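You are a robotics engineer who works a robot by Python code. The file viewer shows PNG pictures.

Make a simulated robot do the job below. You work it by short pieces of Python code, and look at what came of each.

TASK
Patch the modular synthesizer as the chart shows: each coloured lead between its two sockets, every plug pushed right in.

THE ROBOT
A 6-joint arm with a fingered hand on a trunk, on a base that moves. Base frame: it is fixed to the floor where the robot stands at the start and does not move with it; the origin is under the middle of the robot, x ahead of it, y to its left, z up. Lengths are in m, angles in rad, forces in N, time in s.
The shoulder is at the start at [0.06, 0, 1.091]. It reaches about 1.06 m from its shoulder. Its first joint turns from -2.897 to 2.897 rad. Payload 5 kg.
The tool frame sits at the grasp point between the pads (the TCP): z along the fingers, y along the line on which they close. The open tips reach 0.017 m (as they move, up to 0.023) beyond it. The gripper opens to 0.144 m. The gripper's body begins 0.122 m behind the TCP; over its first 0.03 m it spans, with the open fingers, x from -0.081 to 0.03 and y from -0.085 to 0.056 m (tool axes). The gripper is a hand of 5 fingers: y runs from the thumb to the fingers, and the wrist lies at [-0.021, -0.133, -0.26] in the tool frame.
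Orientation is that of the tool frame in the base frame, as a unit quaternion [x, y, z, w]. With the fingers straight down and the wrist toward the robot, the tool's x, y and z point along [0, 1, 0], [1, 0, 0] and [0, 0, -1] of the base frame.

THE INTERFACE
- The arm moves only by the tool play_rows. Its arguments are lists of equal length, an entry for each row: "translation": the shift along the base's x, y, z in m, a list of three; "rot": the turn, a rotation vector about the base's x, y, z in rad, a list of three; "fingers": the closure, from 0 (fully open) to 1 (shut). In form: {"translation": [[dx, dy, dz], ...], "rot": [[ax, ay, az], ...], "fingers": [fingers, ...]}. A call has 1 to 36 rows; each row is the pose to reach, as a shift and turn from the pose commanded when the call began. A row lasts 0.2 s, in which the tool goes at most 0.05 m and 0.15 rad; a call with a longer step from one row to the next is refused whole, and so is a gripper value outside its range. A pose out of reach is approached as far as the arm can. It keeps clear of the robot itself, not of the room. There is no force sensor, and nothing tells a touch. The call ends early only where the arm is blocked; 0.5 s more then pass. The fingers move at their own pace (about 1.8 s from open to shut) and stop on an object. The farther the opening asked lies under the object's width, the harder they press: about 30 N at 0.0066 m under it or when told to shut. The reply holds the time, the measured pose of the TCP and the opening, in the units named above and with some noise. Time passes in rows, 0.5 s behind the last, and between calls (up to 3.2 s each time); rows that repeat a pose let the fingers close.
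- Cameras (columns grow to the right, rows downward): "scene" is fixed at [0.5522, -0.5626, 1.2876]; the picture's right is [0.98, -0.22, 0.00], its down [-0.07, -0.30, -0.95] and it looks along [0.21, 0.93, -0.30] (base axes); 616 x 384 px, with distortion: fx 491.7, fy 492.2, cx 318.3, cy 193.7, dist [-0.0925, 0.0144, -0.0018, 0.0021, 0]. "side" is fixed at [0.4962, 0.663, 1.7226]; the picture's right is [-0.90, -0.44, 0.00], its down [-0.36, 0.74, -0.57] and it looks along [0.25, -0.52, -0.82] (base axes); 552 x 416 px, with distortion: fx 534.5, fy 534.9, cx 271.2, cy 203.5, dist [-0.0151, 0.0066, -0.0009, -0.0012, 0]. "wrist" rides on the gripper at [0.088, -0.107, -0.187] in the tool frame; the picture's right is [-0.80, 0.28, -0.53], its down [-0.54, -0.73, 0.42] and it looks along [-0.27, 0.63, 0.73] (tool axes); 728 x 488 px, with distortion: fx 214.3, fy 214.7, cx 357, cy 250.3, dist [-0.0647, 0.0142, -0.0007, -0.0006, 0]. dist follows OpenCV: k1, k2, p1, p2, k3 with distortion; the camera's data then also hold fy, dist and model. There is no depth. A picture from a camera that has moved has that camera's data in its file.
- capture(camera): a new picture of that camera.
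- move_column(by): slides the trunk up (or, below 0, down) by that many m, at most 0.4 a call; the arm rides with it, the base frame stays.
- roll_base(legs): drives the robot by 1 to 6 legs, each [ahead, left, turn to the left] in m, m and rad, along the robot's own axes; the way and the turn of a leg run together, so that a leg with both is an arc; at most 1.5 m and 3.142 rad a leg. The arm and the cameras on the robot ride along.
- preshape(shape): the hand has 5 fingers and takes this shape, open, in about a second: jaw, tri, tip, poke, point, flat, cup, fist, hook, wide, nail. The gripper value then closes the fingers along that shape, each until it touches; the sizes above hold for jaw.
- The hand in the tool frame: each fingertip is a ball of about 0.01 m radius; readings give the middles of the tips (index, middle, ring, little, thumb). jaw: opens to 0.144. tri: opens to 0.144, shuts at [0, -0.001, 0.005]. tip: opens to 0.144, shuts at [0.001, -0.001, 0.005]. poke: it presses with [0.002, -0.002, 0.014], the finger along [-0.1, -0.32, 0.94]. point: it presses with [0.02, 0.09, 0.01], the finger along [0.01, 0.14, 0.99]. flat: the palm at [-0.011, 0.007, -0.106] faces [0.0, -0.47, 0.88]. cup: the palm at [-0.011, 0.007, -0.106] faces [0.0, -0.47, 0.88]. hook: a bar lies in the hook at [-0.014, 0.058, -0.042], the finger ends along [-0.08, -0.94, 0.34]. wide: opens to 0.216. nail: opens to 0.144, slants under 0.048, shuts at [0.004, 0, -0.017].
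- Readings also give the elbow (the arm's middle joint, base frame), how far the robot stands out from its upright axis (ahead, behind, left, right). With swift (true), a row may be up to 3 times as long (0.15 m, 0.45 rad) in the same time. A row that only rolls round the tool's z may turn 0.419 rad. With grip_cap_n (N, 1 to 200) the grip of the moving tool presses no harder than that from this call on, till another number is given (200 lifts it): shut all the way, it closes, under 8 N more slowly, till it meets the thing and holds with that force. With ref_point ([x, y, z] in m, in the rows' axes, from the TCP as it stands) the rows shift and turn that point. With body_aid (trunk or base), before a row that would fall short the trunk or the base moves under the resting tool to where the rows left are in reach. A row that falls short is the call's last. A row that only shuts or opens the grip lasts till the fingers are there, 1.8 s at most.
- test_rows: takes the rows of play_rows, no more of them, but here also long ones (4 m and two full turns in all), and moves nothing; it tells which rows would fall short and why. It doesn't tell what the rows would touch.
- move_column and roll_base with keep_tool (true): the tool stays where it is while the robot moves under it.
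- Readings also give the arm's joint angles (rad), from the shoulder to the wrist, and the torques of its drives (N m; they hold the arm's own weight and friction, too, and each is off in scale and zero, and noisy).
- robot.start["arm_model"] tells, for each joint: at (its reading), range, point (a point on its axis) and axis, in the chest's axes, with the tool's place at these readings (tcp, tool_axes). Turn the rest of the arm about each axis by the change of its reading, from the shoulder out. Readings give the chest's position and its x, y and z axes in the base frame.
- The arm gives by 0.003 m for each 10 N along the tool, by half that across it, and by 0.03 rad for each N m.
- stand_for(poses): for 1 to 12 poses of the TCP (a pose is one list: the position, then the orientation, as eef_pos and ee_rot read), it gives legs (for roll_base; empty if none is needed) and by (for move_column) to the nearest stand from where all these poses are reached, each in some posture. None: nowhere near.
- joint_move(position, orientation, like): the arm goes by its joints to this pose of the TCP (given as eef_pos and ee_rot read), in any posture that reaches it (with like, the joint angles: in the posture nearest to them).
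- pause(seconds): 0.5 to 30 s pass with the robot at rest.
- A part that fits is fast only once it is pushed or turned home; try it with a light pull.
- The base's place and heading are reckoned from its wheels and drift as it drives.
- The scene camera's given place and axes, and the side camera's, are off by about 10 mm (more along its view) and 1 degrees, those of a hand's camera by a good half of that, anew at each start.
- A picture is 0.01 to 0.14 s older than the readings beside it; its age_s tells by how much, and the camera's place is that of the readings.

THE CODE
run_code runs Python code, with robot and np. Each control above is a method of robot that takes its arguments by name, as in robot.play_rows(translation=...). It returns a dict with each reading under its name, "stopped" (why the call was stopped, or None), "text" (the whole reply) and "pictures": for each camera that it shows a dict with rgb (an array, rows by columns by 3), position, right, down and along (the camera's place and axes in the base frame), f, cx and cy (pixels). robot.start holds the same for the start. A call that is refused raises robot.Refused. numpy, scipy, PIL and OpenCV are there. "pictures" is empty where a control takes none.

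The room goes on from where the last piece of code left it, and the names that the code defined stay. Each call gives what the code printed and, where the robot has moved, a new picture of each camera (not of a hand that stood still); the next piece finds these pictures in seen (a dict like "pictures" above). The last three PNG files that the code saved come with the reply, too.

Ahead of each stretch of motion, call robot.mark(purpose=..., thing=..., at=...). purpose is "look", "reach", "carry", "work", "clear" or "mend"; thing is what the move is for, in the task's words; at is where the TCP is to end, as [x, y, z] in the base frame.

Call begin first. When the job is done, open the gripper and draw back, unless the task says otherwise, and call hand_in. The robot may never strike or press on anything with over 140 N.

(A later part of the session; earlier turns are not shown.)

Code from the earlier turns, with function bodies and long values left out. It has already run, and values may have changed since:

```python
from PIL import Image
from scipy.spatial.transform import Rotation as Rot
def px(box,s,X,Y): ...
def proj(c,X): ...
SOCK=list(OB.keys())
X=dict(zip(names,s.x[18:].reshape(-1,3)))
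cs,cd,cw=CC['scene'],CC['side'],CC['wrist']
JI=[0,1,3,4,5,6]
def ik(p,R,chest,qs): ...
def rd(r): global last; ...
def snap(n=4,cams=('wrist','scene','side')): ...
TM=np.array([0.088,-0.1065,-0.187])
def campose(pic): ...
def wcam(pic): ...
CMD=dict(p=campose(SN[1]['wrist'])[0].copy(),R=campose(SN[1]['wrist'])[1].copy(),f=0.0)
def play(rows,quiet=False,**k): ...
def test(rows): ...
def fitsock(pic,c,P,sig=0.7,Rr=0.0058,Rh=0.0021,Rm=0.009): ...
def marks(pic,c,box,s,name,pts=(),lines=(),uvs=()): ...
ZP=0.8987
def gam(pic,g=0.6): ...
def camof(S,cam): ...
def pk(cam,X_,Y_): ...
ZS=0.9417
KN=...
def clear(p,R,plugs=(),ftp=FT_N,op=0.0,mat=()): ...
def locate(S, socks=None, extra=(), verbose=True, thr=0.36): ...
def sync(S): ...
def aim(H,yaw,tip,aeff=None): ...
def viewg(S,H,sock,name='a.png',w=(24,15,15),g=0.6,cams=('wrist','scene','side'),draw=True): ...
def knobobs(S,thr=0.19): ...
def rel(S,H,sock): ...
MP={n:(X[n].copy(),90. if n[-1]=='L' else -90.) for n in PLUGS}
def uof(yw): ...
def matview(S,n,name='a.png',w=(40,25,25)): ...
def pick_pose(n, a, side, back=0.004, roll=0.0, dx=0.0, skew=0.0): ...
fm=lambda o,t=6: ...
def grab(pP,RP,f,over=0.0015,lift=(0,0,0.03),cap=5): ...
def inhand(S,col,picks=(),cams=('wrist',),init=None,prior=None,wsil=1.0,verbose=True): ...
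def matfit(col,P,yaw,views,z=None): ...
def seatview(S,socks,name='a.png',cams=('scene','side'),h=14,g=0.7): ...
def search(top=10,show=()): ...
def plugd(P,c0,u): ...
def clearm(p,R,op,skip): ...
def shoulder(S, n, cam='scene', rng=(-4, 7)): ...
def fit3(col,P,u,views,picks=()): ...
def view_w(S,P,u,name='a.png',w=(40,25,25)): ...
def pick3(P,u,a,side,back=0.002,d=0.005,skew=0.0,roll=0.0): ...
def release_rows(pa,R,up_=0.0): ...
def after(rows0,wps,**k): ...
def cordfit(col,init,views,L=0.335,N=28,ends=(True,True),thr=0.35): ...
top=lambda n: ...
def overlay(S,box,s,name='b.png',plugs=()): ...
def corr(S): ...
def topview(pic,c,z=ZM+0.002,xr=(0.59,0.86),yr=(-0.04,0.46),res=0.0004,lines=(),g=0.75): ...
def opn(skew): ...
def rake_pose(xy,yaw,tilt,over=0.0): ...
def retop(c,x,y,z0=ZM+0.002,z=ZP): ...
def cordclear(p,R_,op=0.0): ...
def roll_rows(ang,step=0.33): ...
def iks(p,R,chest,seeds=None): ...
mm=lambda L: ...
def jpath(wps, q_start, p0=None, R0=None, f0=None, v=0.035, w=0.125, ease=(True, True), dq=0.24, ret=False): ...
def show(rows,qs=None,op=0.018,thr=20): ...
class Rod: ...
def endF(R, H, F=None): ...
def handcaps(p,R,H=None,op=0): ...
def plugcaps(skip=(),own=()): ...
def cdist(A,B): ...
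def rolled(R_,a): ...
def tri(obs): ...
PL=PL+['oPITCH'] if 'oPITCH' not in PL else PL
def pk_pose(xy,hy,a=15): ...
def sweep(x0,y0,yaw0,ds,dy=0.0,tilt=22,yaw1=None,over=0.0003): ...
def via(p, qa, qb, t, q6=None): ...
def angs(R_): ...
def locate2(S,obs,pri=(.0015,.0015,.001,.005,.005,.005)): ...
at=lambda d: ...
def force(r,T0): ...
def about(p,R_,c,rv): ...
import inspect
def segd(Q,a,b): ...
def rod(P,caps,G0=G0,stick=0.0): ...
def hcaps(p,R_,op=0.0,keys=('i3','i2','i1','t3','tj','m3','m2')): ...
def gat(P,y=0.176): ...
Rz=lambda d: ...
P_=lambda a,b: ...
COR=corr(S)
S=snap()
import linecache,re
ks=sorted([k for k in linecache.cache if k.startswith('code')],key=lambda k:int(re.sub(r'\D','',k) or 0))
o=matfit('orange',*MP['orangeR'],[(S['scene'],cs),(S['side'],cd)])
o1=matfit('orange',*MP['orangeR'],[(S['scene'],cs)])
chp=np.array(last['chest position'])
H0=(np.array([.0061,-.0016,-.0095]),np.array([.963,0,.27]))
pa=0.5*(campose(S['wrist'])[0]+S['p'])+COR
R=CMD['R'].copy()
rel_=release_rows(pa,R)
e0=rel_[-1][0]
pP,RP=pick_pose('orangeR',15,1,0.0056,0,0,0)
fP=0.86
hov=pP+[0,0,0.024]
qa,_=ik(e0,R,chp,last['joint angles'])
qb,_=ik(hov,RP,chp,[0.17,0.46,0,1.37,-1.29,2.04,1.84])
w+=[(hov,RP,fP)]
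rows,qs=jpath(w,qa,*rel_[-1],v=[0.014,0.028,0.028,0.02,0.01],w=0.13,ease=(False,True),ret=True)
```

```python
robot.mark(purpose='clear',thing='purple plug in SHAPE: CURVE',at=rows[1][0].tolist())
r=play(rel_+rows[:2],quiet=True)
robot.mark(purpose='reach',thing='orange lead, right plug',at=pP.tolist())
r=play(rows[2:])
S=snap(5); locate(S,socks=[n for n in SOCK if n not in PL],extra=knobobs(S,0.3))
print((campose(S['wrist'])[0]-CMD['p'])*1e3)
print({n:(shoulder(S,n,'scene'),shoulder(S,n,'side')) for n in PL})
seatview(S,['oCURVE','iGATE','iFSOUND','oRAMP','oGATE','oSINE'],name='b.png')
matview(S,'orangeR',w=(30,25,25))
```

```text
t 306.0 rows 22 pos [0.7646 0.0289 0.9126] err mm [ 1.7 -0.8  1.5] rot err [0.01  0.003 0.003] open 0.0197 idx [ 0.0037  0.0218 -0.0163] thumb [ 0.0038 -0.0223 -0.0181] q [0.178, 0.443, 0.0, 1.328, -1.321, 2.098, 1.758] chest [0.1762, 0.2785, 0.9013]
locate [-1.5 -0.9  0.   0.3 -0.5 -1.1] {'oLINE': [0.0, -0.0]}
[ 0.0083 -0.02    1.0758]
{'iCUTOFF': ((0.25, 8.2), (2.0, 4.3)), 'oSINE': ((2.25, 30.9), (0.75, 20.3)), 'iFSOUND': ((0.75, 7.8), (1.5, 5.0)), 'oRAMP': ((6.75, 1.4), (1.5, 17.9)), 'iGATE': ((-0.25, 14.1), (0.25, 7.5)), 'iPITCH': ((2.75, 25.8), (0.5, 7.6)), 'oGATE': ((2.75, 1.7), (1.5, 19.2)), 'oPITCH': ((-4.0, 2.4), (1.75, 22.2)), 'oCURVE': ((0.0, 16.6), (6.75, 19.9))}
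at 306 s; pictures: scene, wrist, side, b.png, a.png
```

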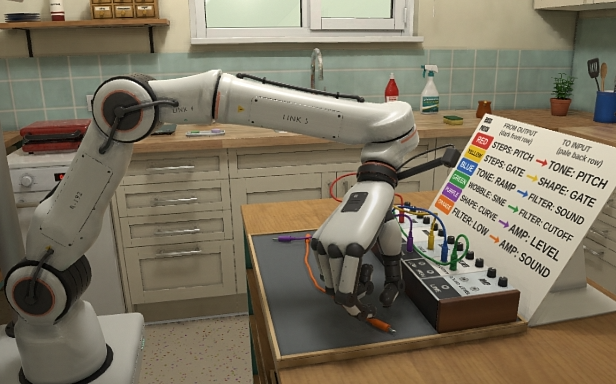

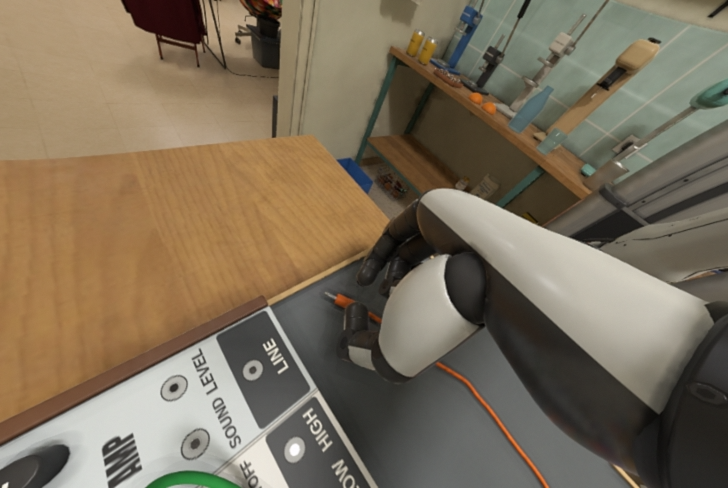

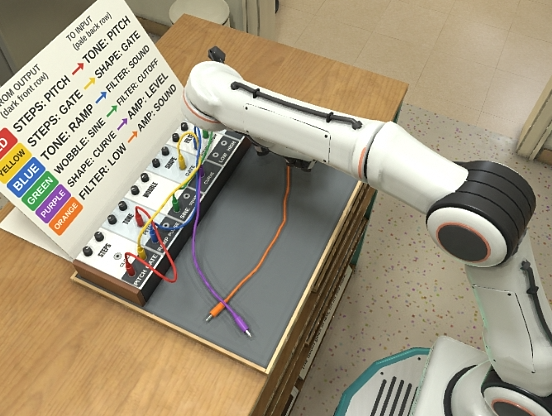

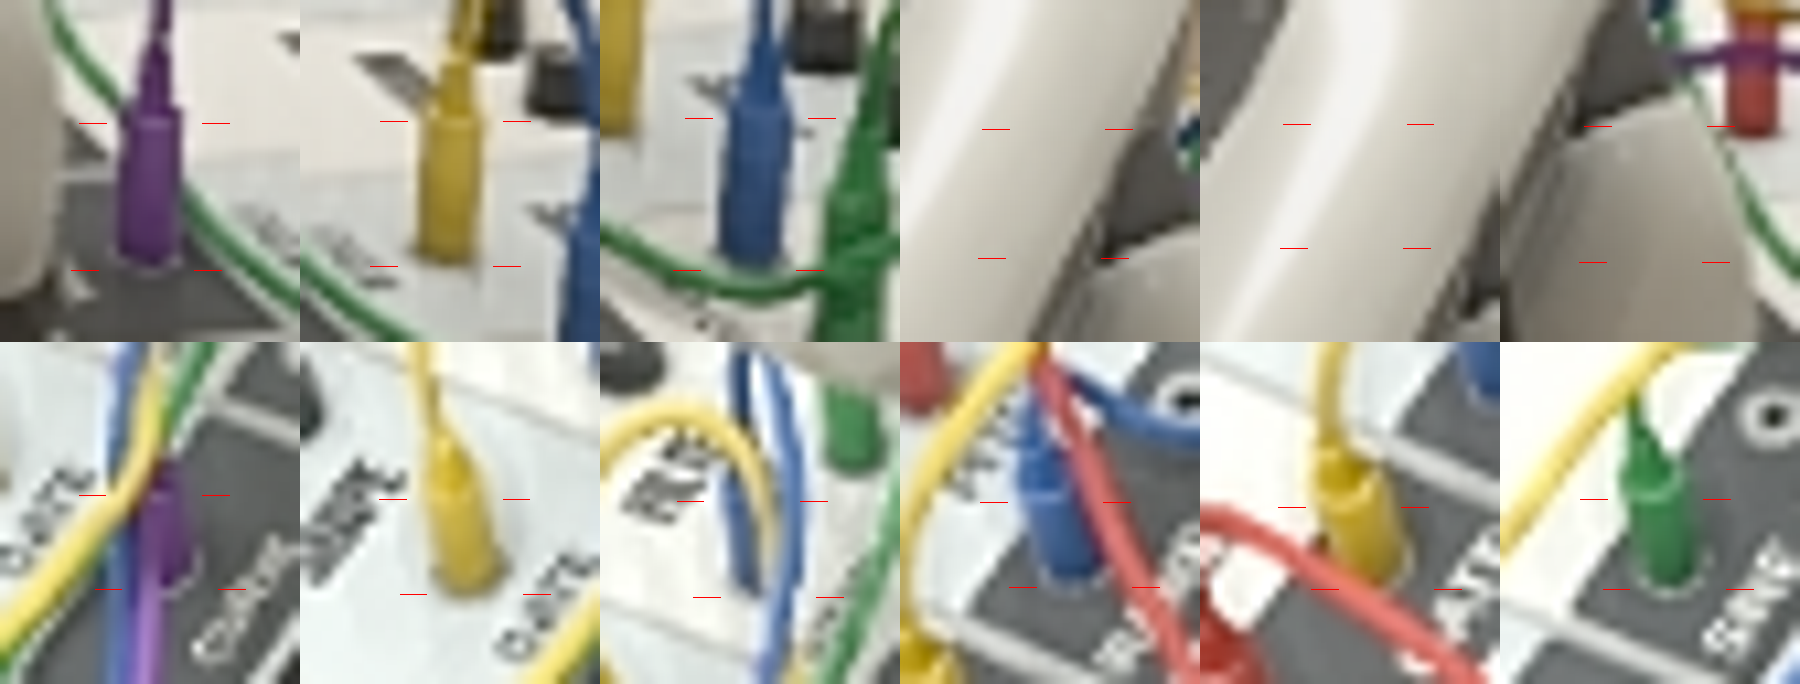

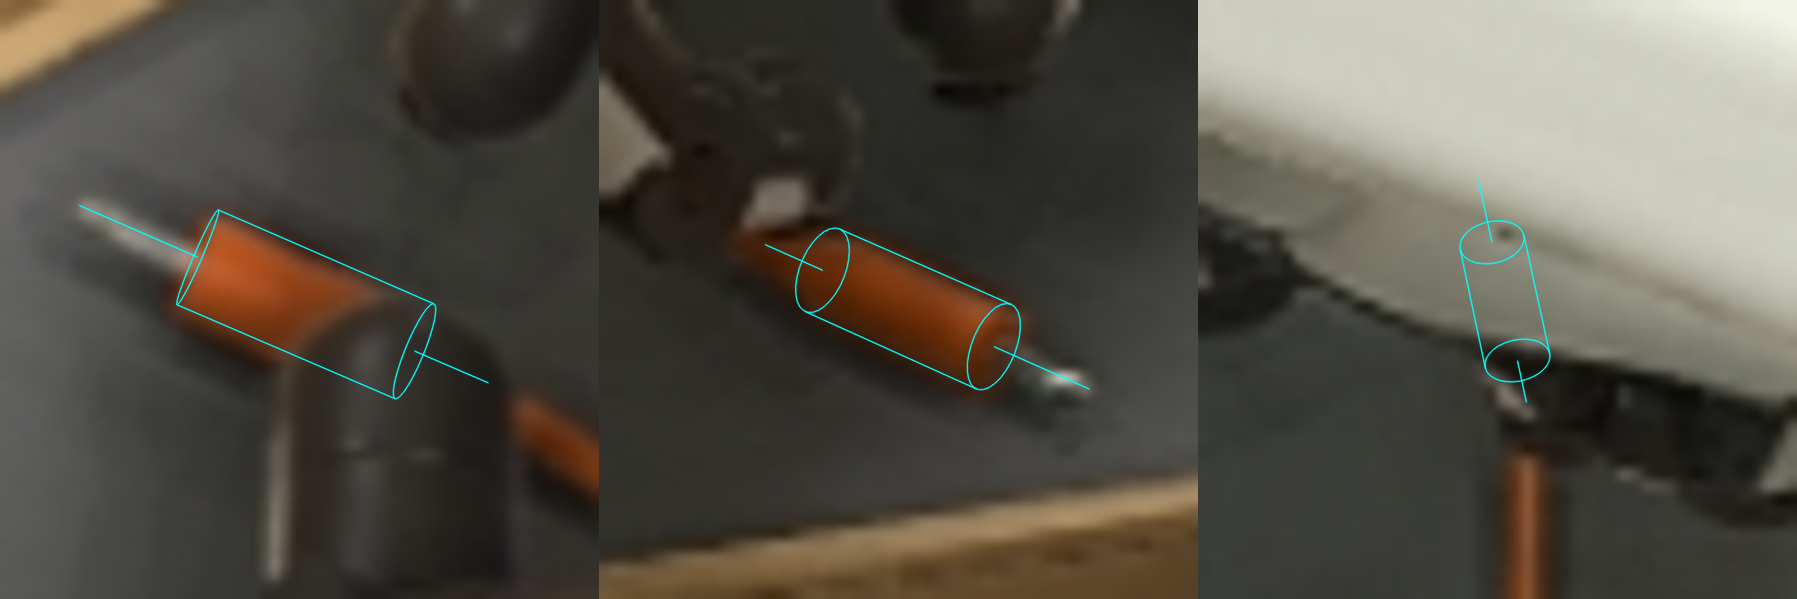

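```python
cw=wcam(S['wrist'])
ob=[]
for n in ('iLEVEL','iASOUND','oHIGH','oLINE'):
    o=fitsock(S['wrist'],camof(S,'wrist'),X[n]); print(n,o and (o[0]-proj(camof(S,'wrist'),X[n]),o[1]))
    if o and o[1]<0.6: ob.append((X[n],o[0],0.4,n))
Pp,yp=MP['orangeR']
ob+=[(Pp+uof(yp)*.027,pk('wrist',77,208),0.5,'pt'),(Pp+uof(yp)*.013,pk('wrist',188,262),0.4,'ps')]
locate2(S,ob); print((campose(S['wrist'])[0]-CMD['p'])*1e3, Rot.from_matrix(campose(S['wrist'])[1]@CMD['R'].T).as_rotvec())
ow=matfit('orange',Pp,yp,[(S['scene'],cs)]); print(ow)
matview(S,'orangeR',w=(30,25,25))
```

```text
iLEVEL (array([-0.3103, -0.1333]), np.float64(0.6615338598322708))
iASOUND (array([-0.1166,  0.2711]), np.float64(0.7465968734040994))
oHIGH (array([0.1163, 0.8494]), np.float64(0.18879461638394232))
oLINE (array([-0.011 ,  0.0371]), np.float64(0.21596565907680343))
locate [-1.8 -1.   0.2 -0.4  4.3 -1.5] sd [0.2 0.3 0.6 4.7 6.2 3.2] {'oHIGH': [-0.1, -0.2], 'oLINE': [-0.1, 0.3], 'pt': [-0.0, 0.0], 'ps': [0.7, -0.2]}
[-0.2843 -0.1891  1.2362] [ 0.0066  0.0101 -0.0017]
(array([0.7662, 0.0253, 0.8987]), -55.198397458783724, 0.09290594967279894)
at 306 s; pictures: a.png
```

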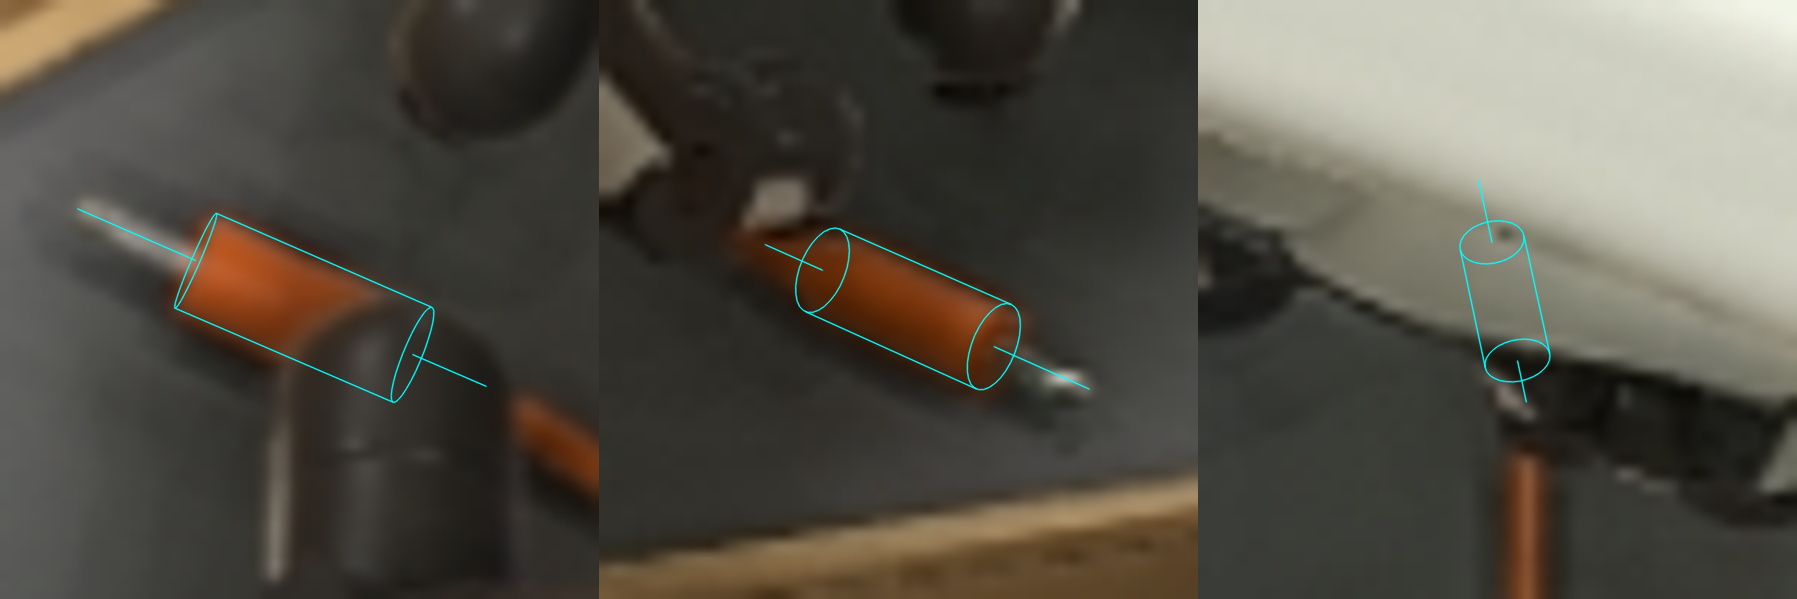

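```python
MP['orangeR']=(np.array([0.7663,0.0260,ZP]),-55.5); pP,RP=pick_pose('orangeR',15,1,0.0056,0,0,0)
sync(S)
L=grab(pP,RP,fP,over=0.0012)
r=play([(CMD['p'],CMD['R'],1.0)]*2,grip_cap_n=15,quiet=True)
s='iASOUND'
robot.mark(purpose='carry',thing='orange lead, first plug, to AMP: SOUND',at=(X[s]+[0,0,0.04]).tolist())
p=CMD['p'].copy()
L=[(p+np.array([0.0,0.003*k*k,0.034*k]),RP,1.0) for k in (0.15,0.4,0.7,1.0)]
r=play(L)
S=snap(5)
H=inhand(S,'orange',cams=('wrist','scene'),init=(np.array([.006,-.0021,-.009]),np.array([.965,0.0,.26])))
viewg(S,H,s,w=(24,20,18),cams=('wrist','scene'))
```

```text
t 307.7 rows 6 pos [0.7653 0.0281 0.8869] err mm [ 2.  -1.6  1. ] rot err [-0.001 -0.     0.002] open 0.0202 idx [ 0.0037  0.0218 -0.0163] thumb [ 0.0038 -0.0223 -0.0181] q [0.175, 0.452, 0.0, 1.382, -1.278, 2.016, 1.847] chest [0.1762, 0.2786, 0.9013]
 torques [1.33, -28.38, -0.61, -14.12, -2.07, -0.39, 0.13]
t 308.4 rows 1 pos [0.7648 0.0276 0.887 ] err mm [ 1.5 -2.1  1.1] rot err [-0.001 -0.     0.002] open 0.0099 idx [ 0.0045  0.0154 -0.0156] thumb [ 0.0021 -0.0158 -0.0183] q [0.176, 0.452, 0.0, 1.382, -1.279, 2.018, 1.847] chest [0.1761, 0.2785, 0.9013]
t 310.8 rows 4 pos [0.7646 0.0312 0.9192] err mm [ 1.3 -1.5 -0.7] rot err [-0.001 -0.     0.002] open 0.003 idx [ 0.0041  0.0111 -0.0161] thumb [ 0.0027 -0.0142 -0.0178] q [0.171, 0.44, 0.0, 1.319, -1.335, 2.114, 1.752] chest [0.1762, 0.2785, 0.9013]
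centre [ 6.2 -1.2 -7.6] a 13.1 b 0.2 tip [32.5 -1.1 -1.5] pick res []
at 311 s; pictures: scene, wrist, side, a.png
```

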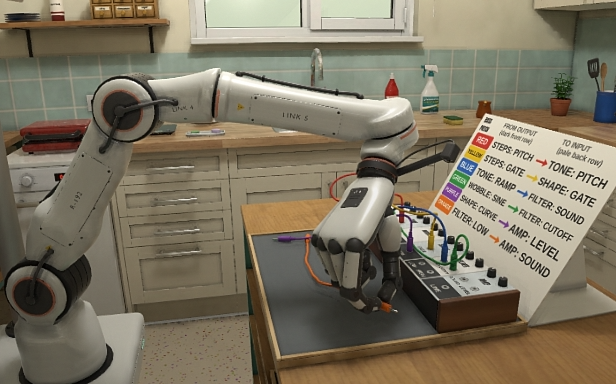

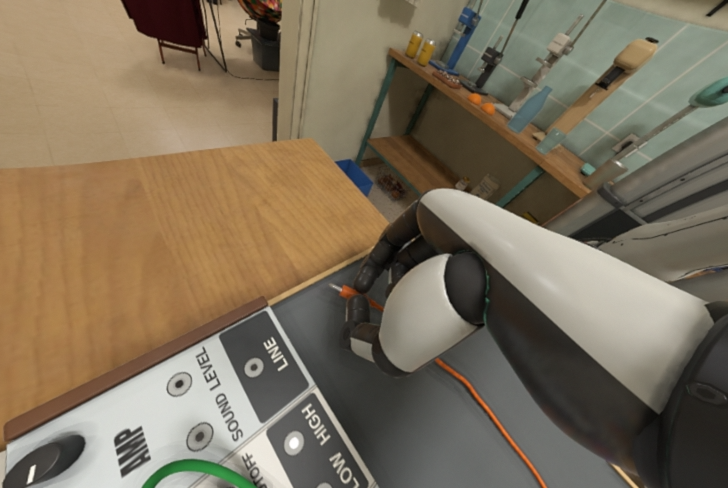

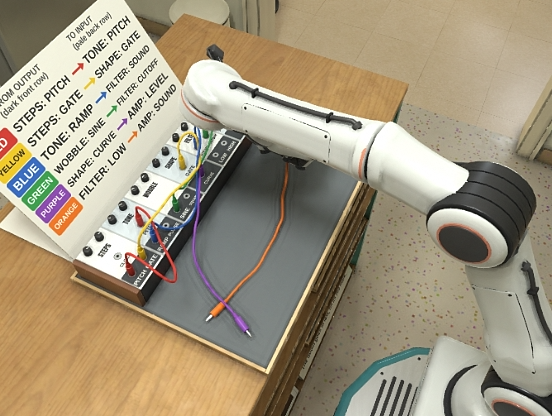

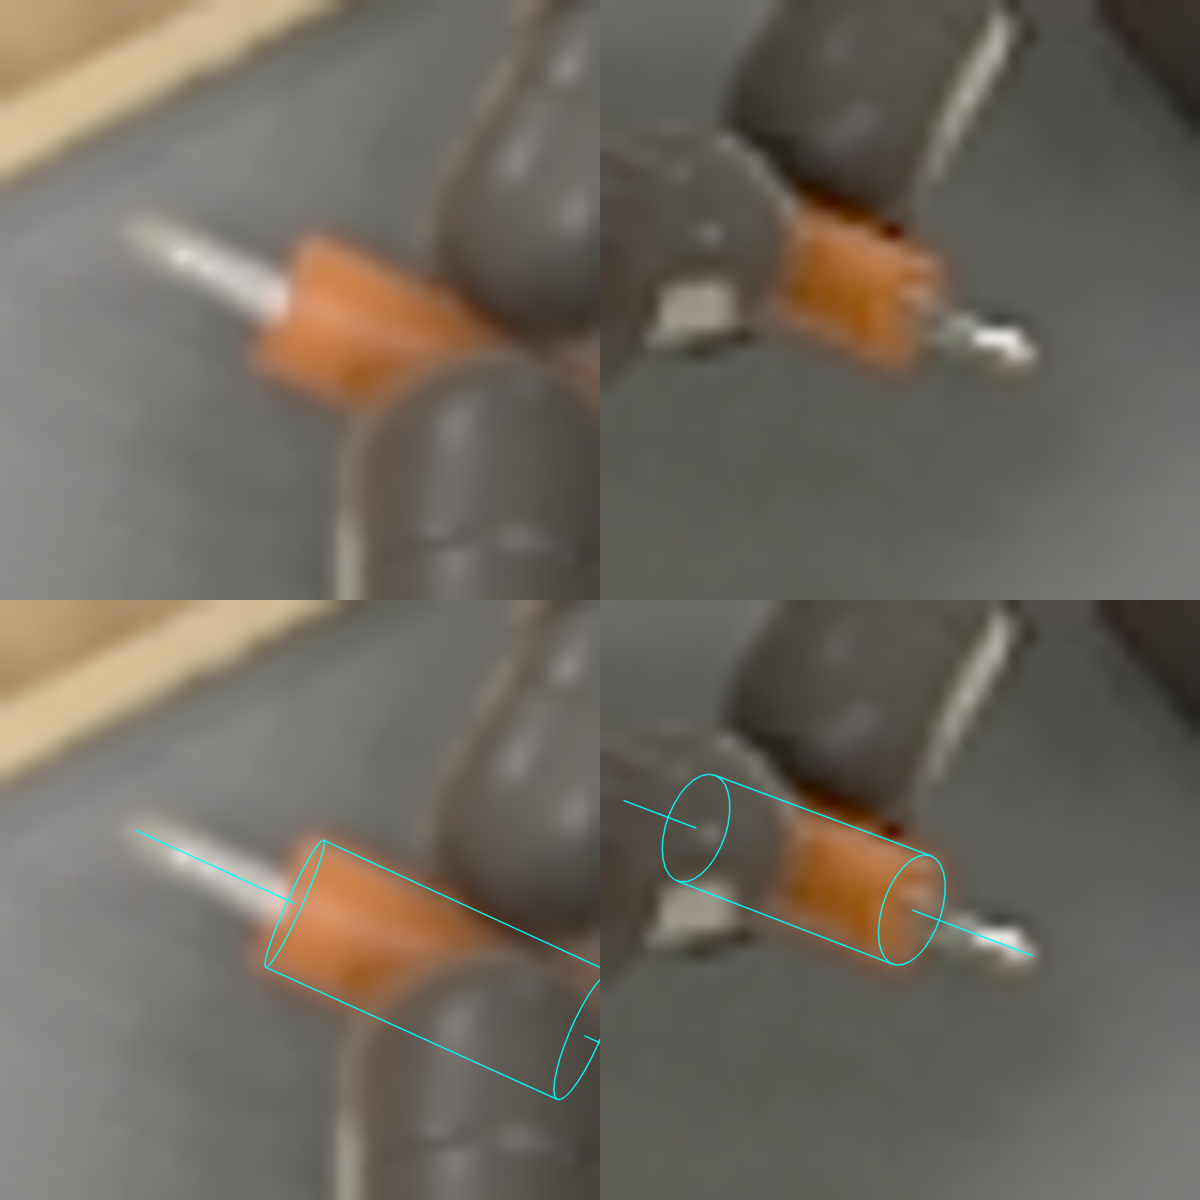

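```python
pw=[('wrist',.027,pk('wrist',122,222),0.3),('wrist',.013,pk('wrist',282,302),0.3),('scene',.027,pk('scene',1035,355),0.5),('scene',.013,pk('scene',915,316),0.5)]
locate(S,socks=[n for n in SOCK if n not in PL],thr=0.8)
H=inhand(S,'orange',picks=pw,cams=('wrist','scene'),init=H,wsil=0.5)
viewg(S,H,s,w=(24,20,18),cams=('wrist','scene'))
MP.pop('orangeR',None)
chp=np.array(last['chest position'])
for yaw in (112,116,120):
    for ae in (17,20):
        p_,R_=aim(H,yaw,X[s]+[0,0,-0.014],ae)
        print(yaw,ae,{k:(float(v[0]),v[1]) for k,v in clear(p_,R_,PL).items() if v[0]<25},(p_+R_@TM).round(3),[q[JI].round(2).tolist() for q in iks(p_,R_,chp) if q[5]>0])
```

```text
locate [0. 0. 0. 0. 0. 0.] {}
centre [ 7.  -1.3 -7.6] a 14.0 b 0.7 tip [33.2 -1.  -1. ] pick res [[0.3, 0.3], [0.2, -0.3], [0.2, 0.4], [0.2, -0.2]]
112 17 {'mat': (16.6, 'cam'), 'case': (7.4, 'i2'), 'iCUTOFF': (10.6, 'i3')} [ 0.771 -0.118  0.931] [[0.7, 0.73, 1.14, 0.59, 2.05, 2.29]]
112 20 {'case': (8.0, 'i2'), 'iCUTOFF': (9.0, 'i3')} [ 0.771 -0.117  0.941] [[0.7, 0.73, 1.1, 0.56, 2.05, 2.35]]
116 17 {'mat': (16.6, 'cam'), 'case': (7.4, 'i2'), 'iCUTOFF': (12.5, 'i3')} [ 0.783 -0.127  0.931] [[0.7, 0.8, 1.02, 0.51, 2.17, 2.25]]
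116 20 {'case': (8.0, 'i2'), 'iCUTOFF': (10.9, 'i3')} [ 0.784 -0.127  0.941] [[0.69, 0.8, 0.99, 0.48, 2.17, 2.31]]
120 17 {'mat': (16.6, 'cam'), 'case': (7.4, 'i2'), 'knob': (24.1, 'tj'), 'iCUTOFF': (14.3, 'i3')} [ 0.796 -0.136  0.931] [[0.7, 0.87, 0.9, 0.42, 2.3, 2.2]]
120 20 {'case': (8.0, 'i2'), 'knob': (22.5, 'tj'), 'iCUTOFF': (12.7, 'i3')} [ 0.796 -0.135  0.941] [[0.69, 0.88, 0.86, 0.39, 2.3, 2.25]]
at 311 s; pictures: a.png
```

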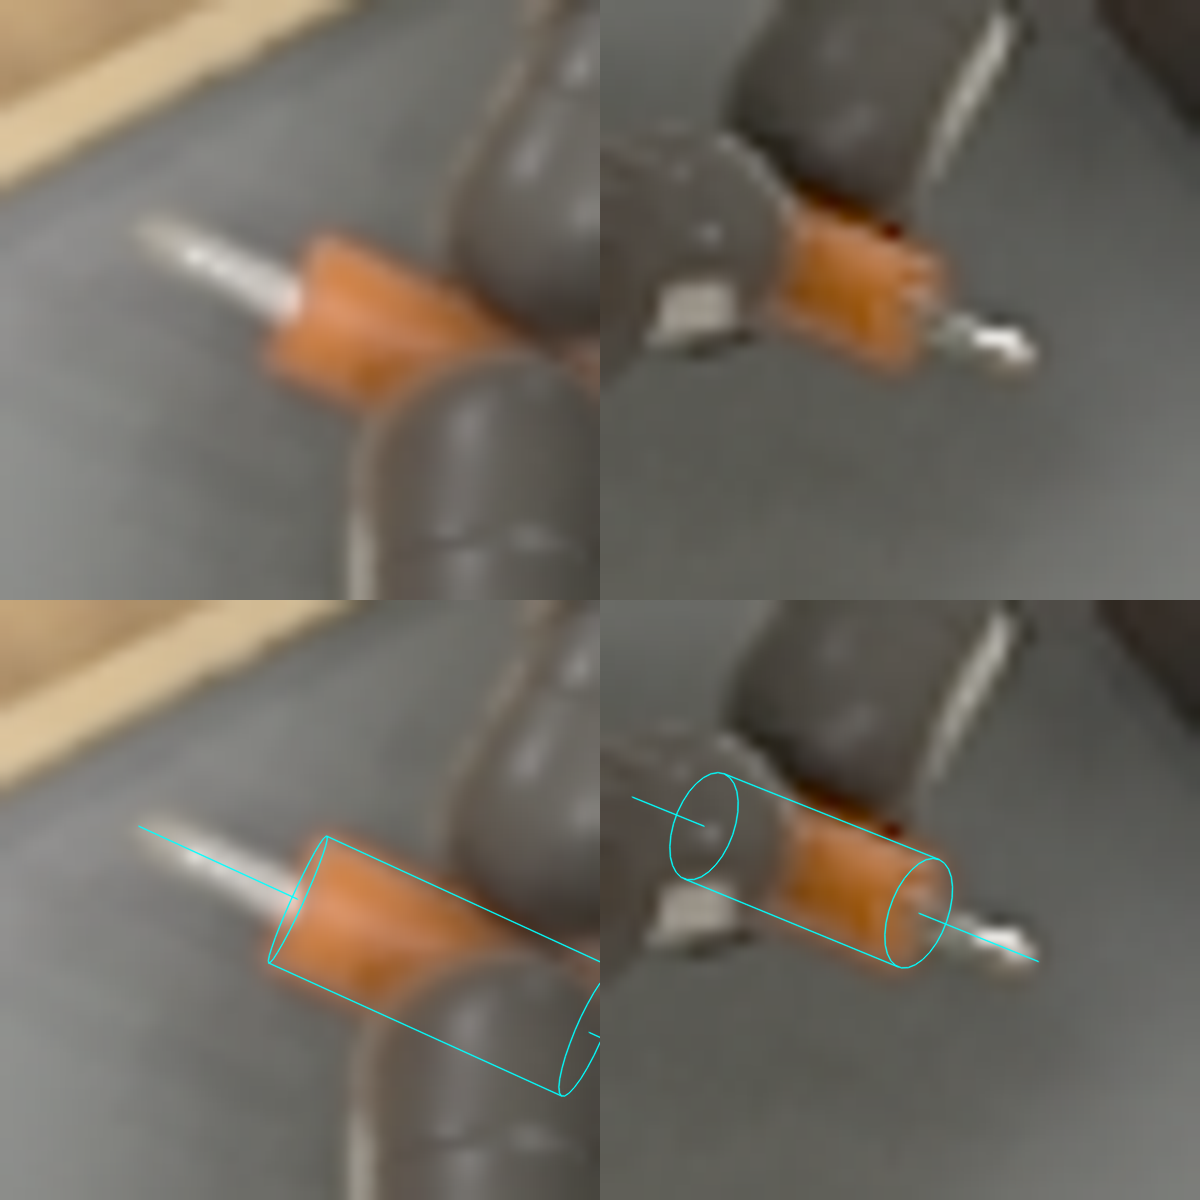

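```python
def locate3(S,d,socks,extra=(),thr=0.8,pri=(.002,.002,.0015,.005,.005,.005)):
    pic=S['wrist']
    if 'orig' not in pic: pic['orig']={k:np.array(pic[k]) for k in('position','right','down','along')}
    pic.update(pic['orig']); pic['position']=pic['orig']['position']+np.array(d); c=camof(S,'wrist'); ob=[]
    for n in socks:
        o=fitsock(pic,c,X[n])
        if o and o[1]<thr and np.abs(o[0]-proj(c,X[n])).max()<3: ob.append((X[n],o[0],0.35,n))
    locate2(S,ob+list(extra),pri=pri)
locate3(S,[-.0018,-.001,.0002],['iLEVEL','iASOUND','oHIGH','oLINE'])
H=inhand(S,'orange',picks=pw,cams=('wrist','scene'),init=H,wsil=0.5)
tip0=X[s]+[-0.003,-0.002,0.010]
pF,RF=aim(H,114,tip0,19)
qa=np.array(last['joint angles']); qb,_=ik(pF,RF,chp,[0.7,0.75,0,1.05,0.5,2.1,2.3]); bk=-RF[:,2]
w=[]
for p_,t in (((0.775,0.028,0.965),0.2),((0.805,0.02,0.992),0.55),(pF+[-0.055,-0.03,0.012],0.87)):
    a,R_,q=via(np.array(p_),qa,qb,t); w.append((a,R_,1.0,q)); print(angs(R_))
w+=[(pF+[-0.016,-0.011,0.003],RF,1.0),(pF,RF,1.0)]
rows,qs=jpath(w,qa,v=[0.026,0.026,0.026,0.018,0.008],w=0.115,ret=True)
show(rows,qs,thr=12); print([float(round((p_+R_@(H[0]+H[1]*.027))[2]-ZS,3)) for p_,R_,_ in rows]); print([(p_+R_@TM).round(3).tolist() for p_,R_,_ in rows[::3]]); test(rows)
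```

```text
locate [-1.8 -1.8 -0.8 -0.   0.6  0.8] sd [0.2 0.3 0.8 4.9 4.7 2.6] {'iLEVEL': [0.0, 0.2], 'iASOUND': [-0.1, -0.1], 'oHIGH': [0.0, -0.1], 'oLINE': [0.1, 0.1]}
centre [ 7.6 -2.2 -9.2] a 13.7 b 0.5 tip [33.9 -2.  -2.8] pick res [[0.2, 0.3], [0.2, -0.2], [0.1, 0.3], [0.0, -0.2]]
yaw -165 tilt 8 roll -23
yaw 148 tilt -31 roll -35
yaw 117 tilt -63 roll -14
0 [0.764 0.032 0.924] 1.0 [ 0.17  0.43  1.31 -1.31  2.12  1.76] 0 {} {}
1 [0.766 0.031 0.933] 1.0 [ 0.2   0.42  1.29 -1.26  2.12  1.78] 0 {} {}
2 [0.768 0.029 0.944] 1.0 [ 0.23  0.41  1.26 -1.18  2.12  1.8 ] 0 {} {}
3 [0.771 0.029 0.955] 1.0 [ 0.27  0.39  1.23 -1.1   2.12  1.83] 0 {} {}
4 [0.773 0.028 0.962] 1.0 [ 0.31  0.39  1.2  -1.02  2.12  1.85] 0 {} {}
5 [0.776 0.028 0.966] 1.0 [ 0.35  0.39  1.18 -0.93  2.12  1.88] 0 {} {}
6 [0.779 0.027 0.969] 1.0 [ 0.39  0.39  1.17 -0.84  2.12  1.91] 0 {} {}
7 [0.782 0.024 0.972] 1.0 [ 0.43  0.39  1.15 -0.75  2.12  1.94] 0 {} {}
8 [0.785 0.022 0.976] 1.0 [ 0.47  0.4   1.13 -0.66  2.12  1.97] 0 {} {}
9 [0.789 0.019 0.98 ] 1.0 [ 0.51  0.41  1.12 -0.57  2.12  2.  ] 0 {} {}
10 [0.794 0.018 0.984] 1.0 [ 0.55  0.41  1.11 -0.48  2.12  2.02] 0 {} {}
11 [0.8   0.018 0.989] 1.0 [ 0.59  0.42  1.1  -0.38  2.12  2.06] 0 {} {}
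12 [0.807 0.021 0.993] 1.0 [ 0.62  0.44  1.1  -0.29  2.13  2.09] 0 {} {}
13 [0.815 0.023 0.996] 1.0 [ 0.65  0.45  1.1  -0.19  2.13  2.12] 0 {} {}
14 [0.822 0.023 0.998] 1.0 [ 0.68  0.47  1.1  -0.1   2.13  2.15] 0 {} {}
15 [0.831 0.023 0.998] 1.0 [ 0.7   0.5   1.1  -0.    2.13  2.18] 0 {} {}
16 [0.84  0.022 0.997] 1.0 [0.72 0.53 1.1  0.09 2.13 2.21] 0 {} {}
17 [0.851 0.024 0.996] 1.0 [0.74 0.56 1.1  0.18 2.13 2.24] 0 {} {}
18 [0.865 0.028 0.995] 1.0 [0.74 0.6  1.09 0.28 2.13 2.27] 0 {} {}
19 [0.88  0.036 0.991] 1.0 [0.74 0.65 1.08 0.37 2.14 2.28] 0 {} {}
20 [0.895 0.043 0.987] 1.0 [0.73 0.7  1.06 0.45 2.16 2.3 ] 0 {} {}
21 [0.907 0.049 0.986] 1.0 [0.72 0.74 1.04 0.5  2.17 2.31] 0 {'green': (11.6, 'i3')} {}
22 [0.914 0.054 0.985] 1.0 [0.71 0.75 1.03 0.52 2.16 2.33] 0 {'green': (4.6, 'i3')} {}
23 [0.918 0.057 0.984] 1.0 [0.7  0.75 1.03 0.52 2.14 2.34] 0 {'green': (-0.0, 'i3')} {}
24 [0.92  0.058 0.983] 1.0 [0.7  0.75 1.02 0.52 2.14 2.34] 0 {'green': (-1.6, 'i3')} {}
[-0.007, 0.002, 0.014, 0.023, 0.029, 0.031, 0.032, 0.033, 0.034, 0.035, 0.037, 0.038, 0.04, 0.04, 0.038, 0.036, 0.033, 0.029, 0.026, 0.02, 0.015, 0.013, 0.012, 0.011, 0.01]
[[0.868, 0.057, 1.13], [0.834, 0.004, 1.177], [0.795, -0.052, 1.187], [0.757, -0.104, 1.174], [0.729, -0.137, 1.145], [0.716, -0.155, 1.094], [0.725, -0.155, 1.028], [0.763, -0.131, 0.963], [0.776, -0.123, 0.961]]
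every row is in reach
fingertips at the last pose, as now bent (base frame): [[0.902, 0.061, 0.982], [0.855, 0.025, 1.021], [0.854, 0.021, 1.046], [0.854, 0.02, 1.064], [0.911, 0.038, 0.985]]
at 311 s; pictures: scene, wrist, side
```

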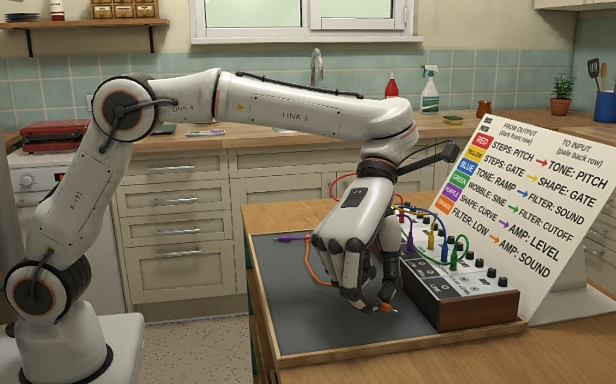

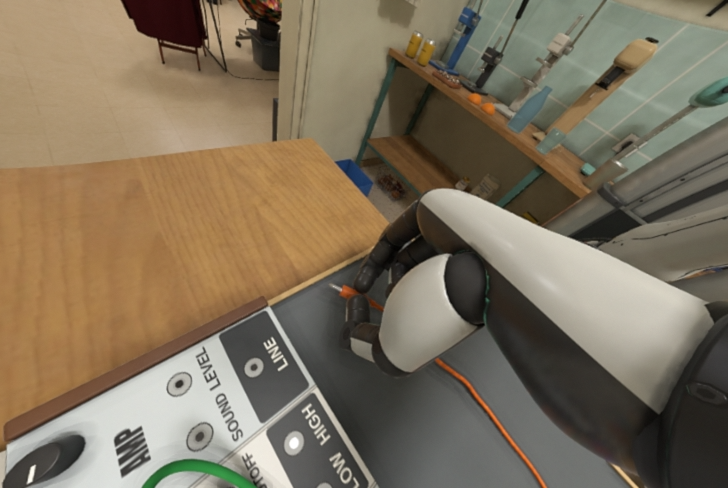

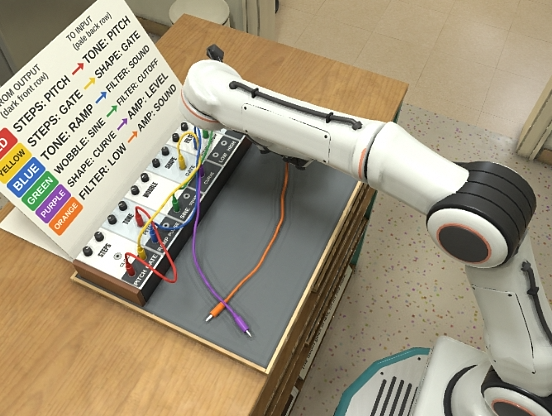

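```python
robot.mark(purpose='carry',thing='orange lead, first plug, to AMP: SOUND',at=pF.tolist())
r=play(rows)
S=snap(5)
bx=(280,215,420,400); cw=camof(S,'wrist')
marks(dict(rgb=gam(S['wrist'],0.55)),cw,bx,7,'b.png',pts=[X[n]+[0,0,h] for n in PL for h in (0,0.026)]+[X[n] for n in ('iASOUND','iLEVEL','oLINE','oHIGH','oLOW')]+[np.array(k)+[0,0,0.007] for k in KN])
viewg(S,H,s,w=(24,20,18))
```

```text
t 316.9 rows 25 pos [0.9222 0.0577 0.9825] err mm [ 2.2 -0.7 -0.3] rot err [-0.004  0.006 -0.004] open 0.0024 idx [ 0.0041  0.0111 -0.0161] thumb [ 0.0027 -0.0142 -0.0178] q [0.705, 0.747, 0.0, 1.023, 0.52, 2.133, 2.354] chest [0.177, 0.2774, 0.9008]
at 317 s; pictures: scene, wrist, side, b.png, a.png
```

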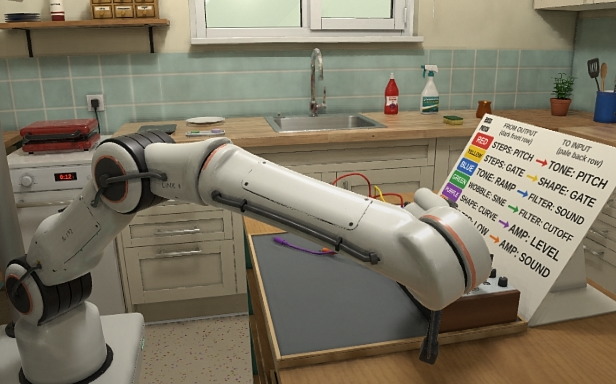

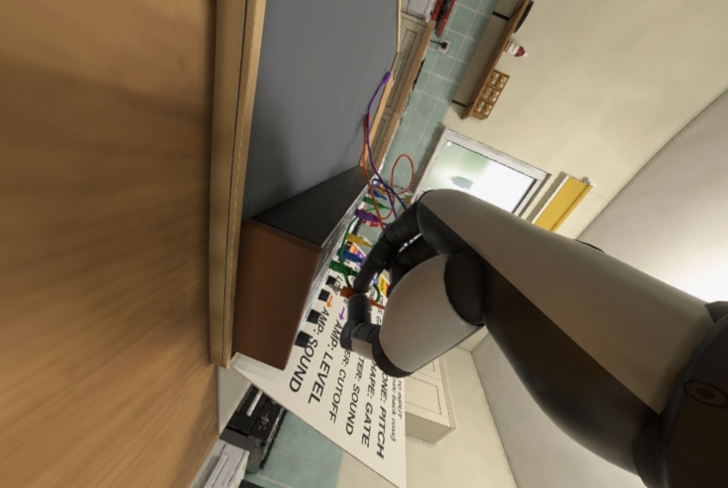

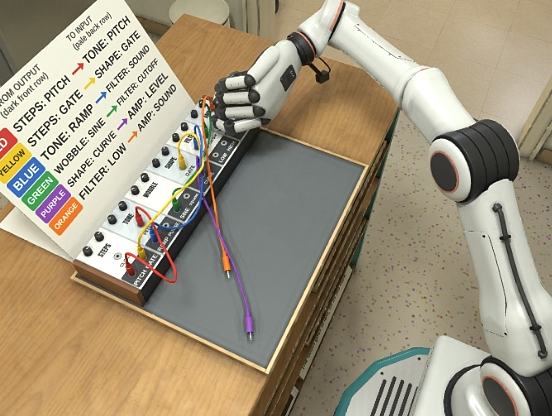

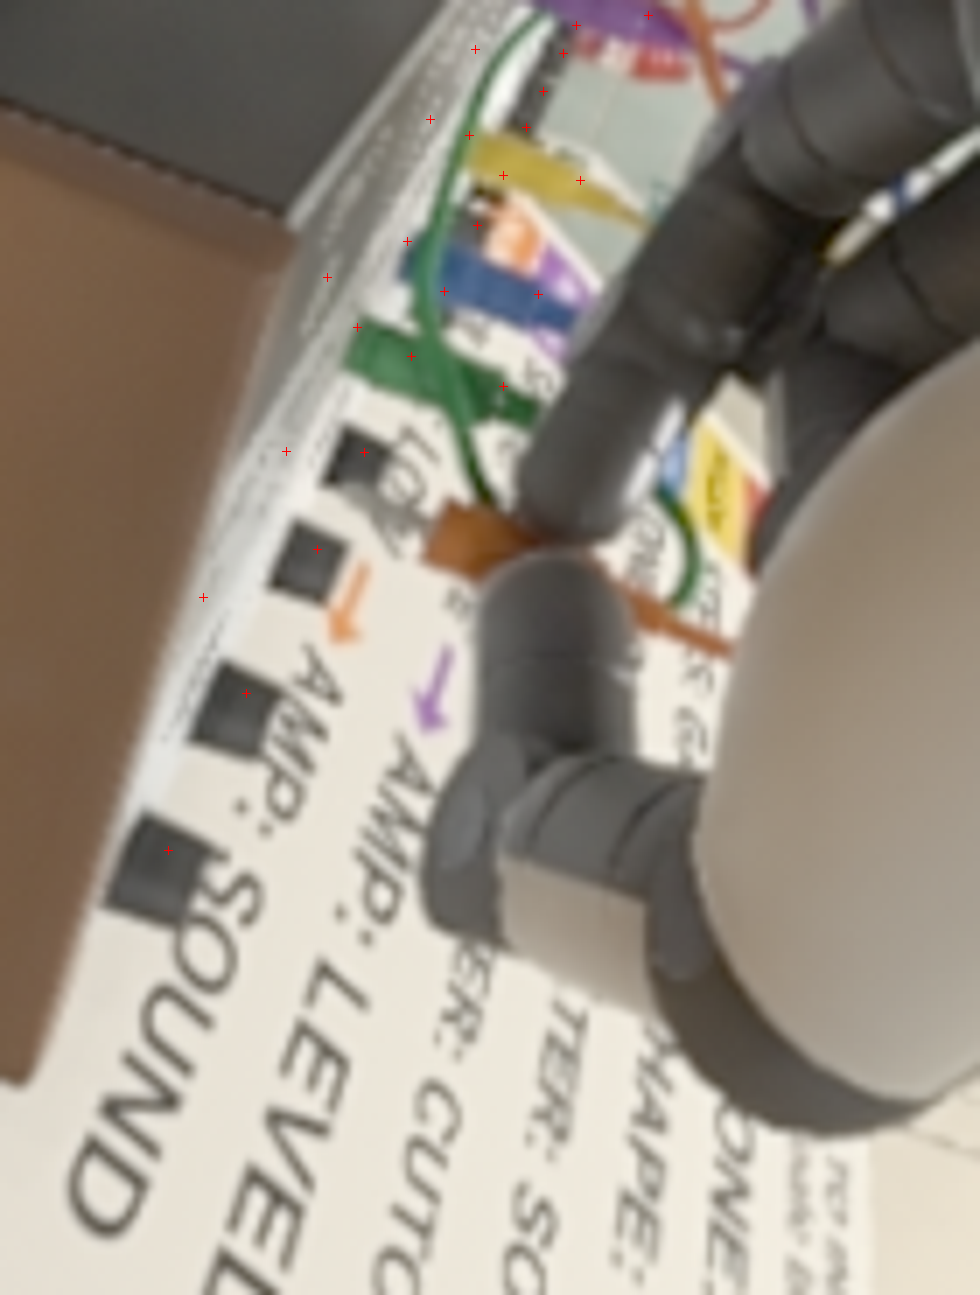

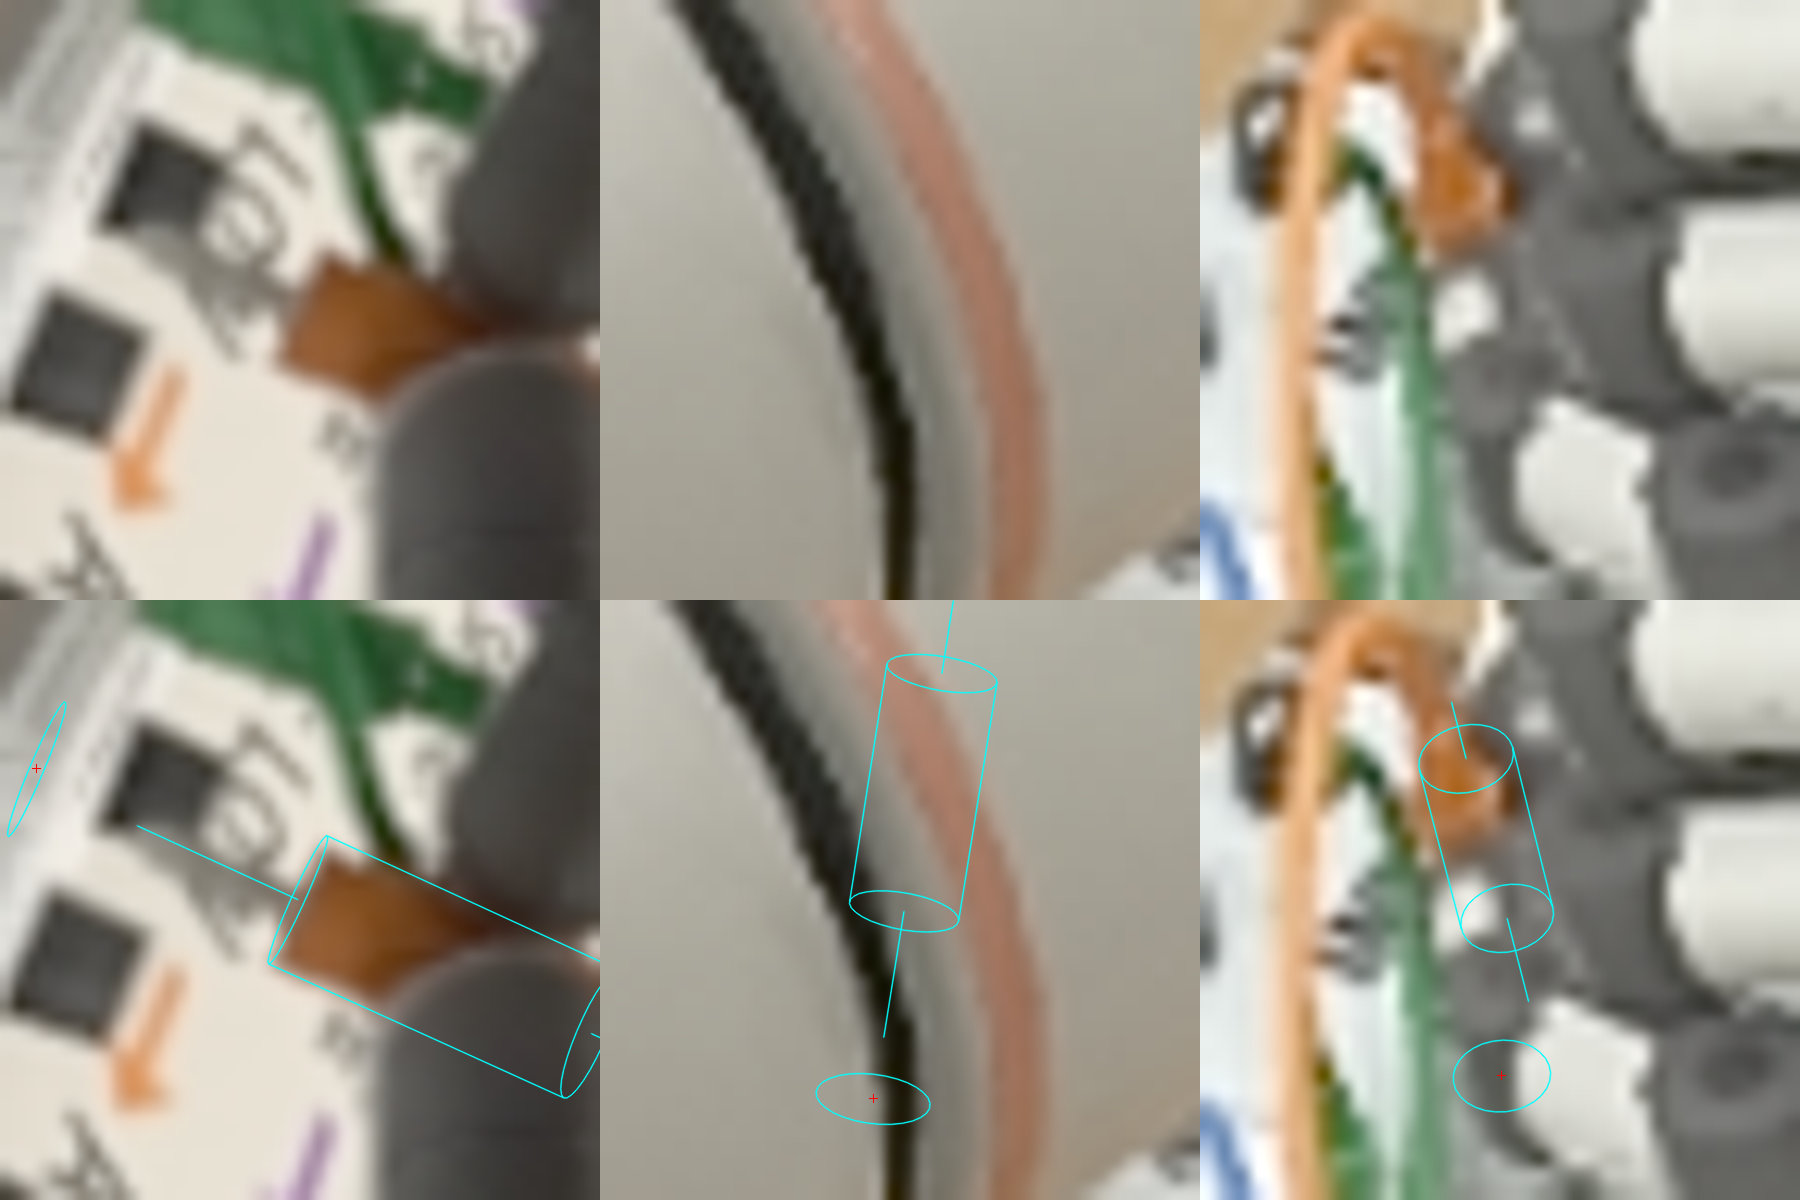

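```python
ks=sorted(KN,key=lambda k:k[1]); P_=lambda a,b:px(bx,7,a,b); K=lambda i:np.array(ks[i])+[0,0,0.007]
obs=[(K(0),P_(157,868),0.4,'k0'),(K(1),P_(235,711),0.4,'k1'),(K(2),P_(308,563),0.4,'k2'),(K(3),P_(358,461),0.6,'k3'),(X['iCUTOFF'],P_(352,343),0.5,'cutB'),(X['iGATE']+[0,0,0.026],P_(578,191),0.8,'gateT'),(X['iGATE'],P_(467,146),0.8,'gateB'),(X['iFSOUND'],P_(404,255),0.8,'fsB')]
locate2(S,obs,pri=(.0025,.0025,.0015,.005,.005,.005)); COR=corr(S)
cw=camof(S,'wrist'); b2=(310,240,400,330)
marks(dict(rgb=gam(S['wrist'],0.5)),cw,b2,13,'b.png',pts=[X[n]+[0,0,h] for n in PL for h in (0,0.026)]+[X[n] for n in ('iASOUND','iLEVEL','oLINE','oHIGH','oLOW')]+[np.array(k)+[0,0,0.007] for k in KN])
viewg(S,H,s,w=(24,20,16),cams=('wrist','side'),g=0.7); rel(S,H,s)
```

```text
locate [-1.8  2.4  0.2 -2.3 -2.5 -0.3] sd [1.1 1.  0.3 4.  5.4 4.6] {'k0': [-0.0, 0.1], 'k1': [0.2, -0.2], 'k2': [0.3, 0.0], 'k3': [-0.0, 0.4], 'cutB': [-0.3, -0.2], 'gateT': [-0.3, 0.0], 'gateB': [-0.4, -0.1], 'fsB': [-0.4, -0.2]}
tip-socket [-3.76 -2.13  9.66] lean deg [-5.1 -2.4] hand-cmd [-0.6 -0.  -0.4]
at 317 s; pictures: b.png, a.png
```

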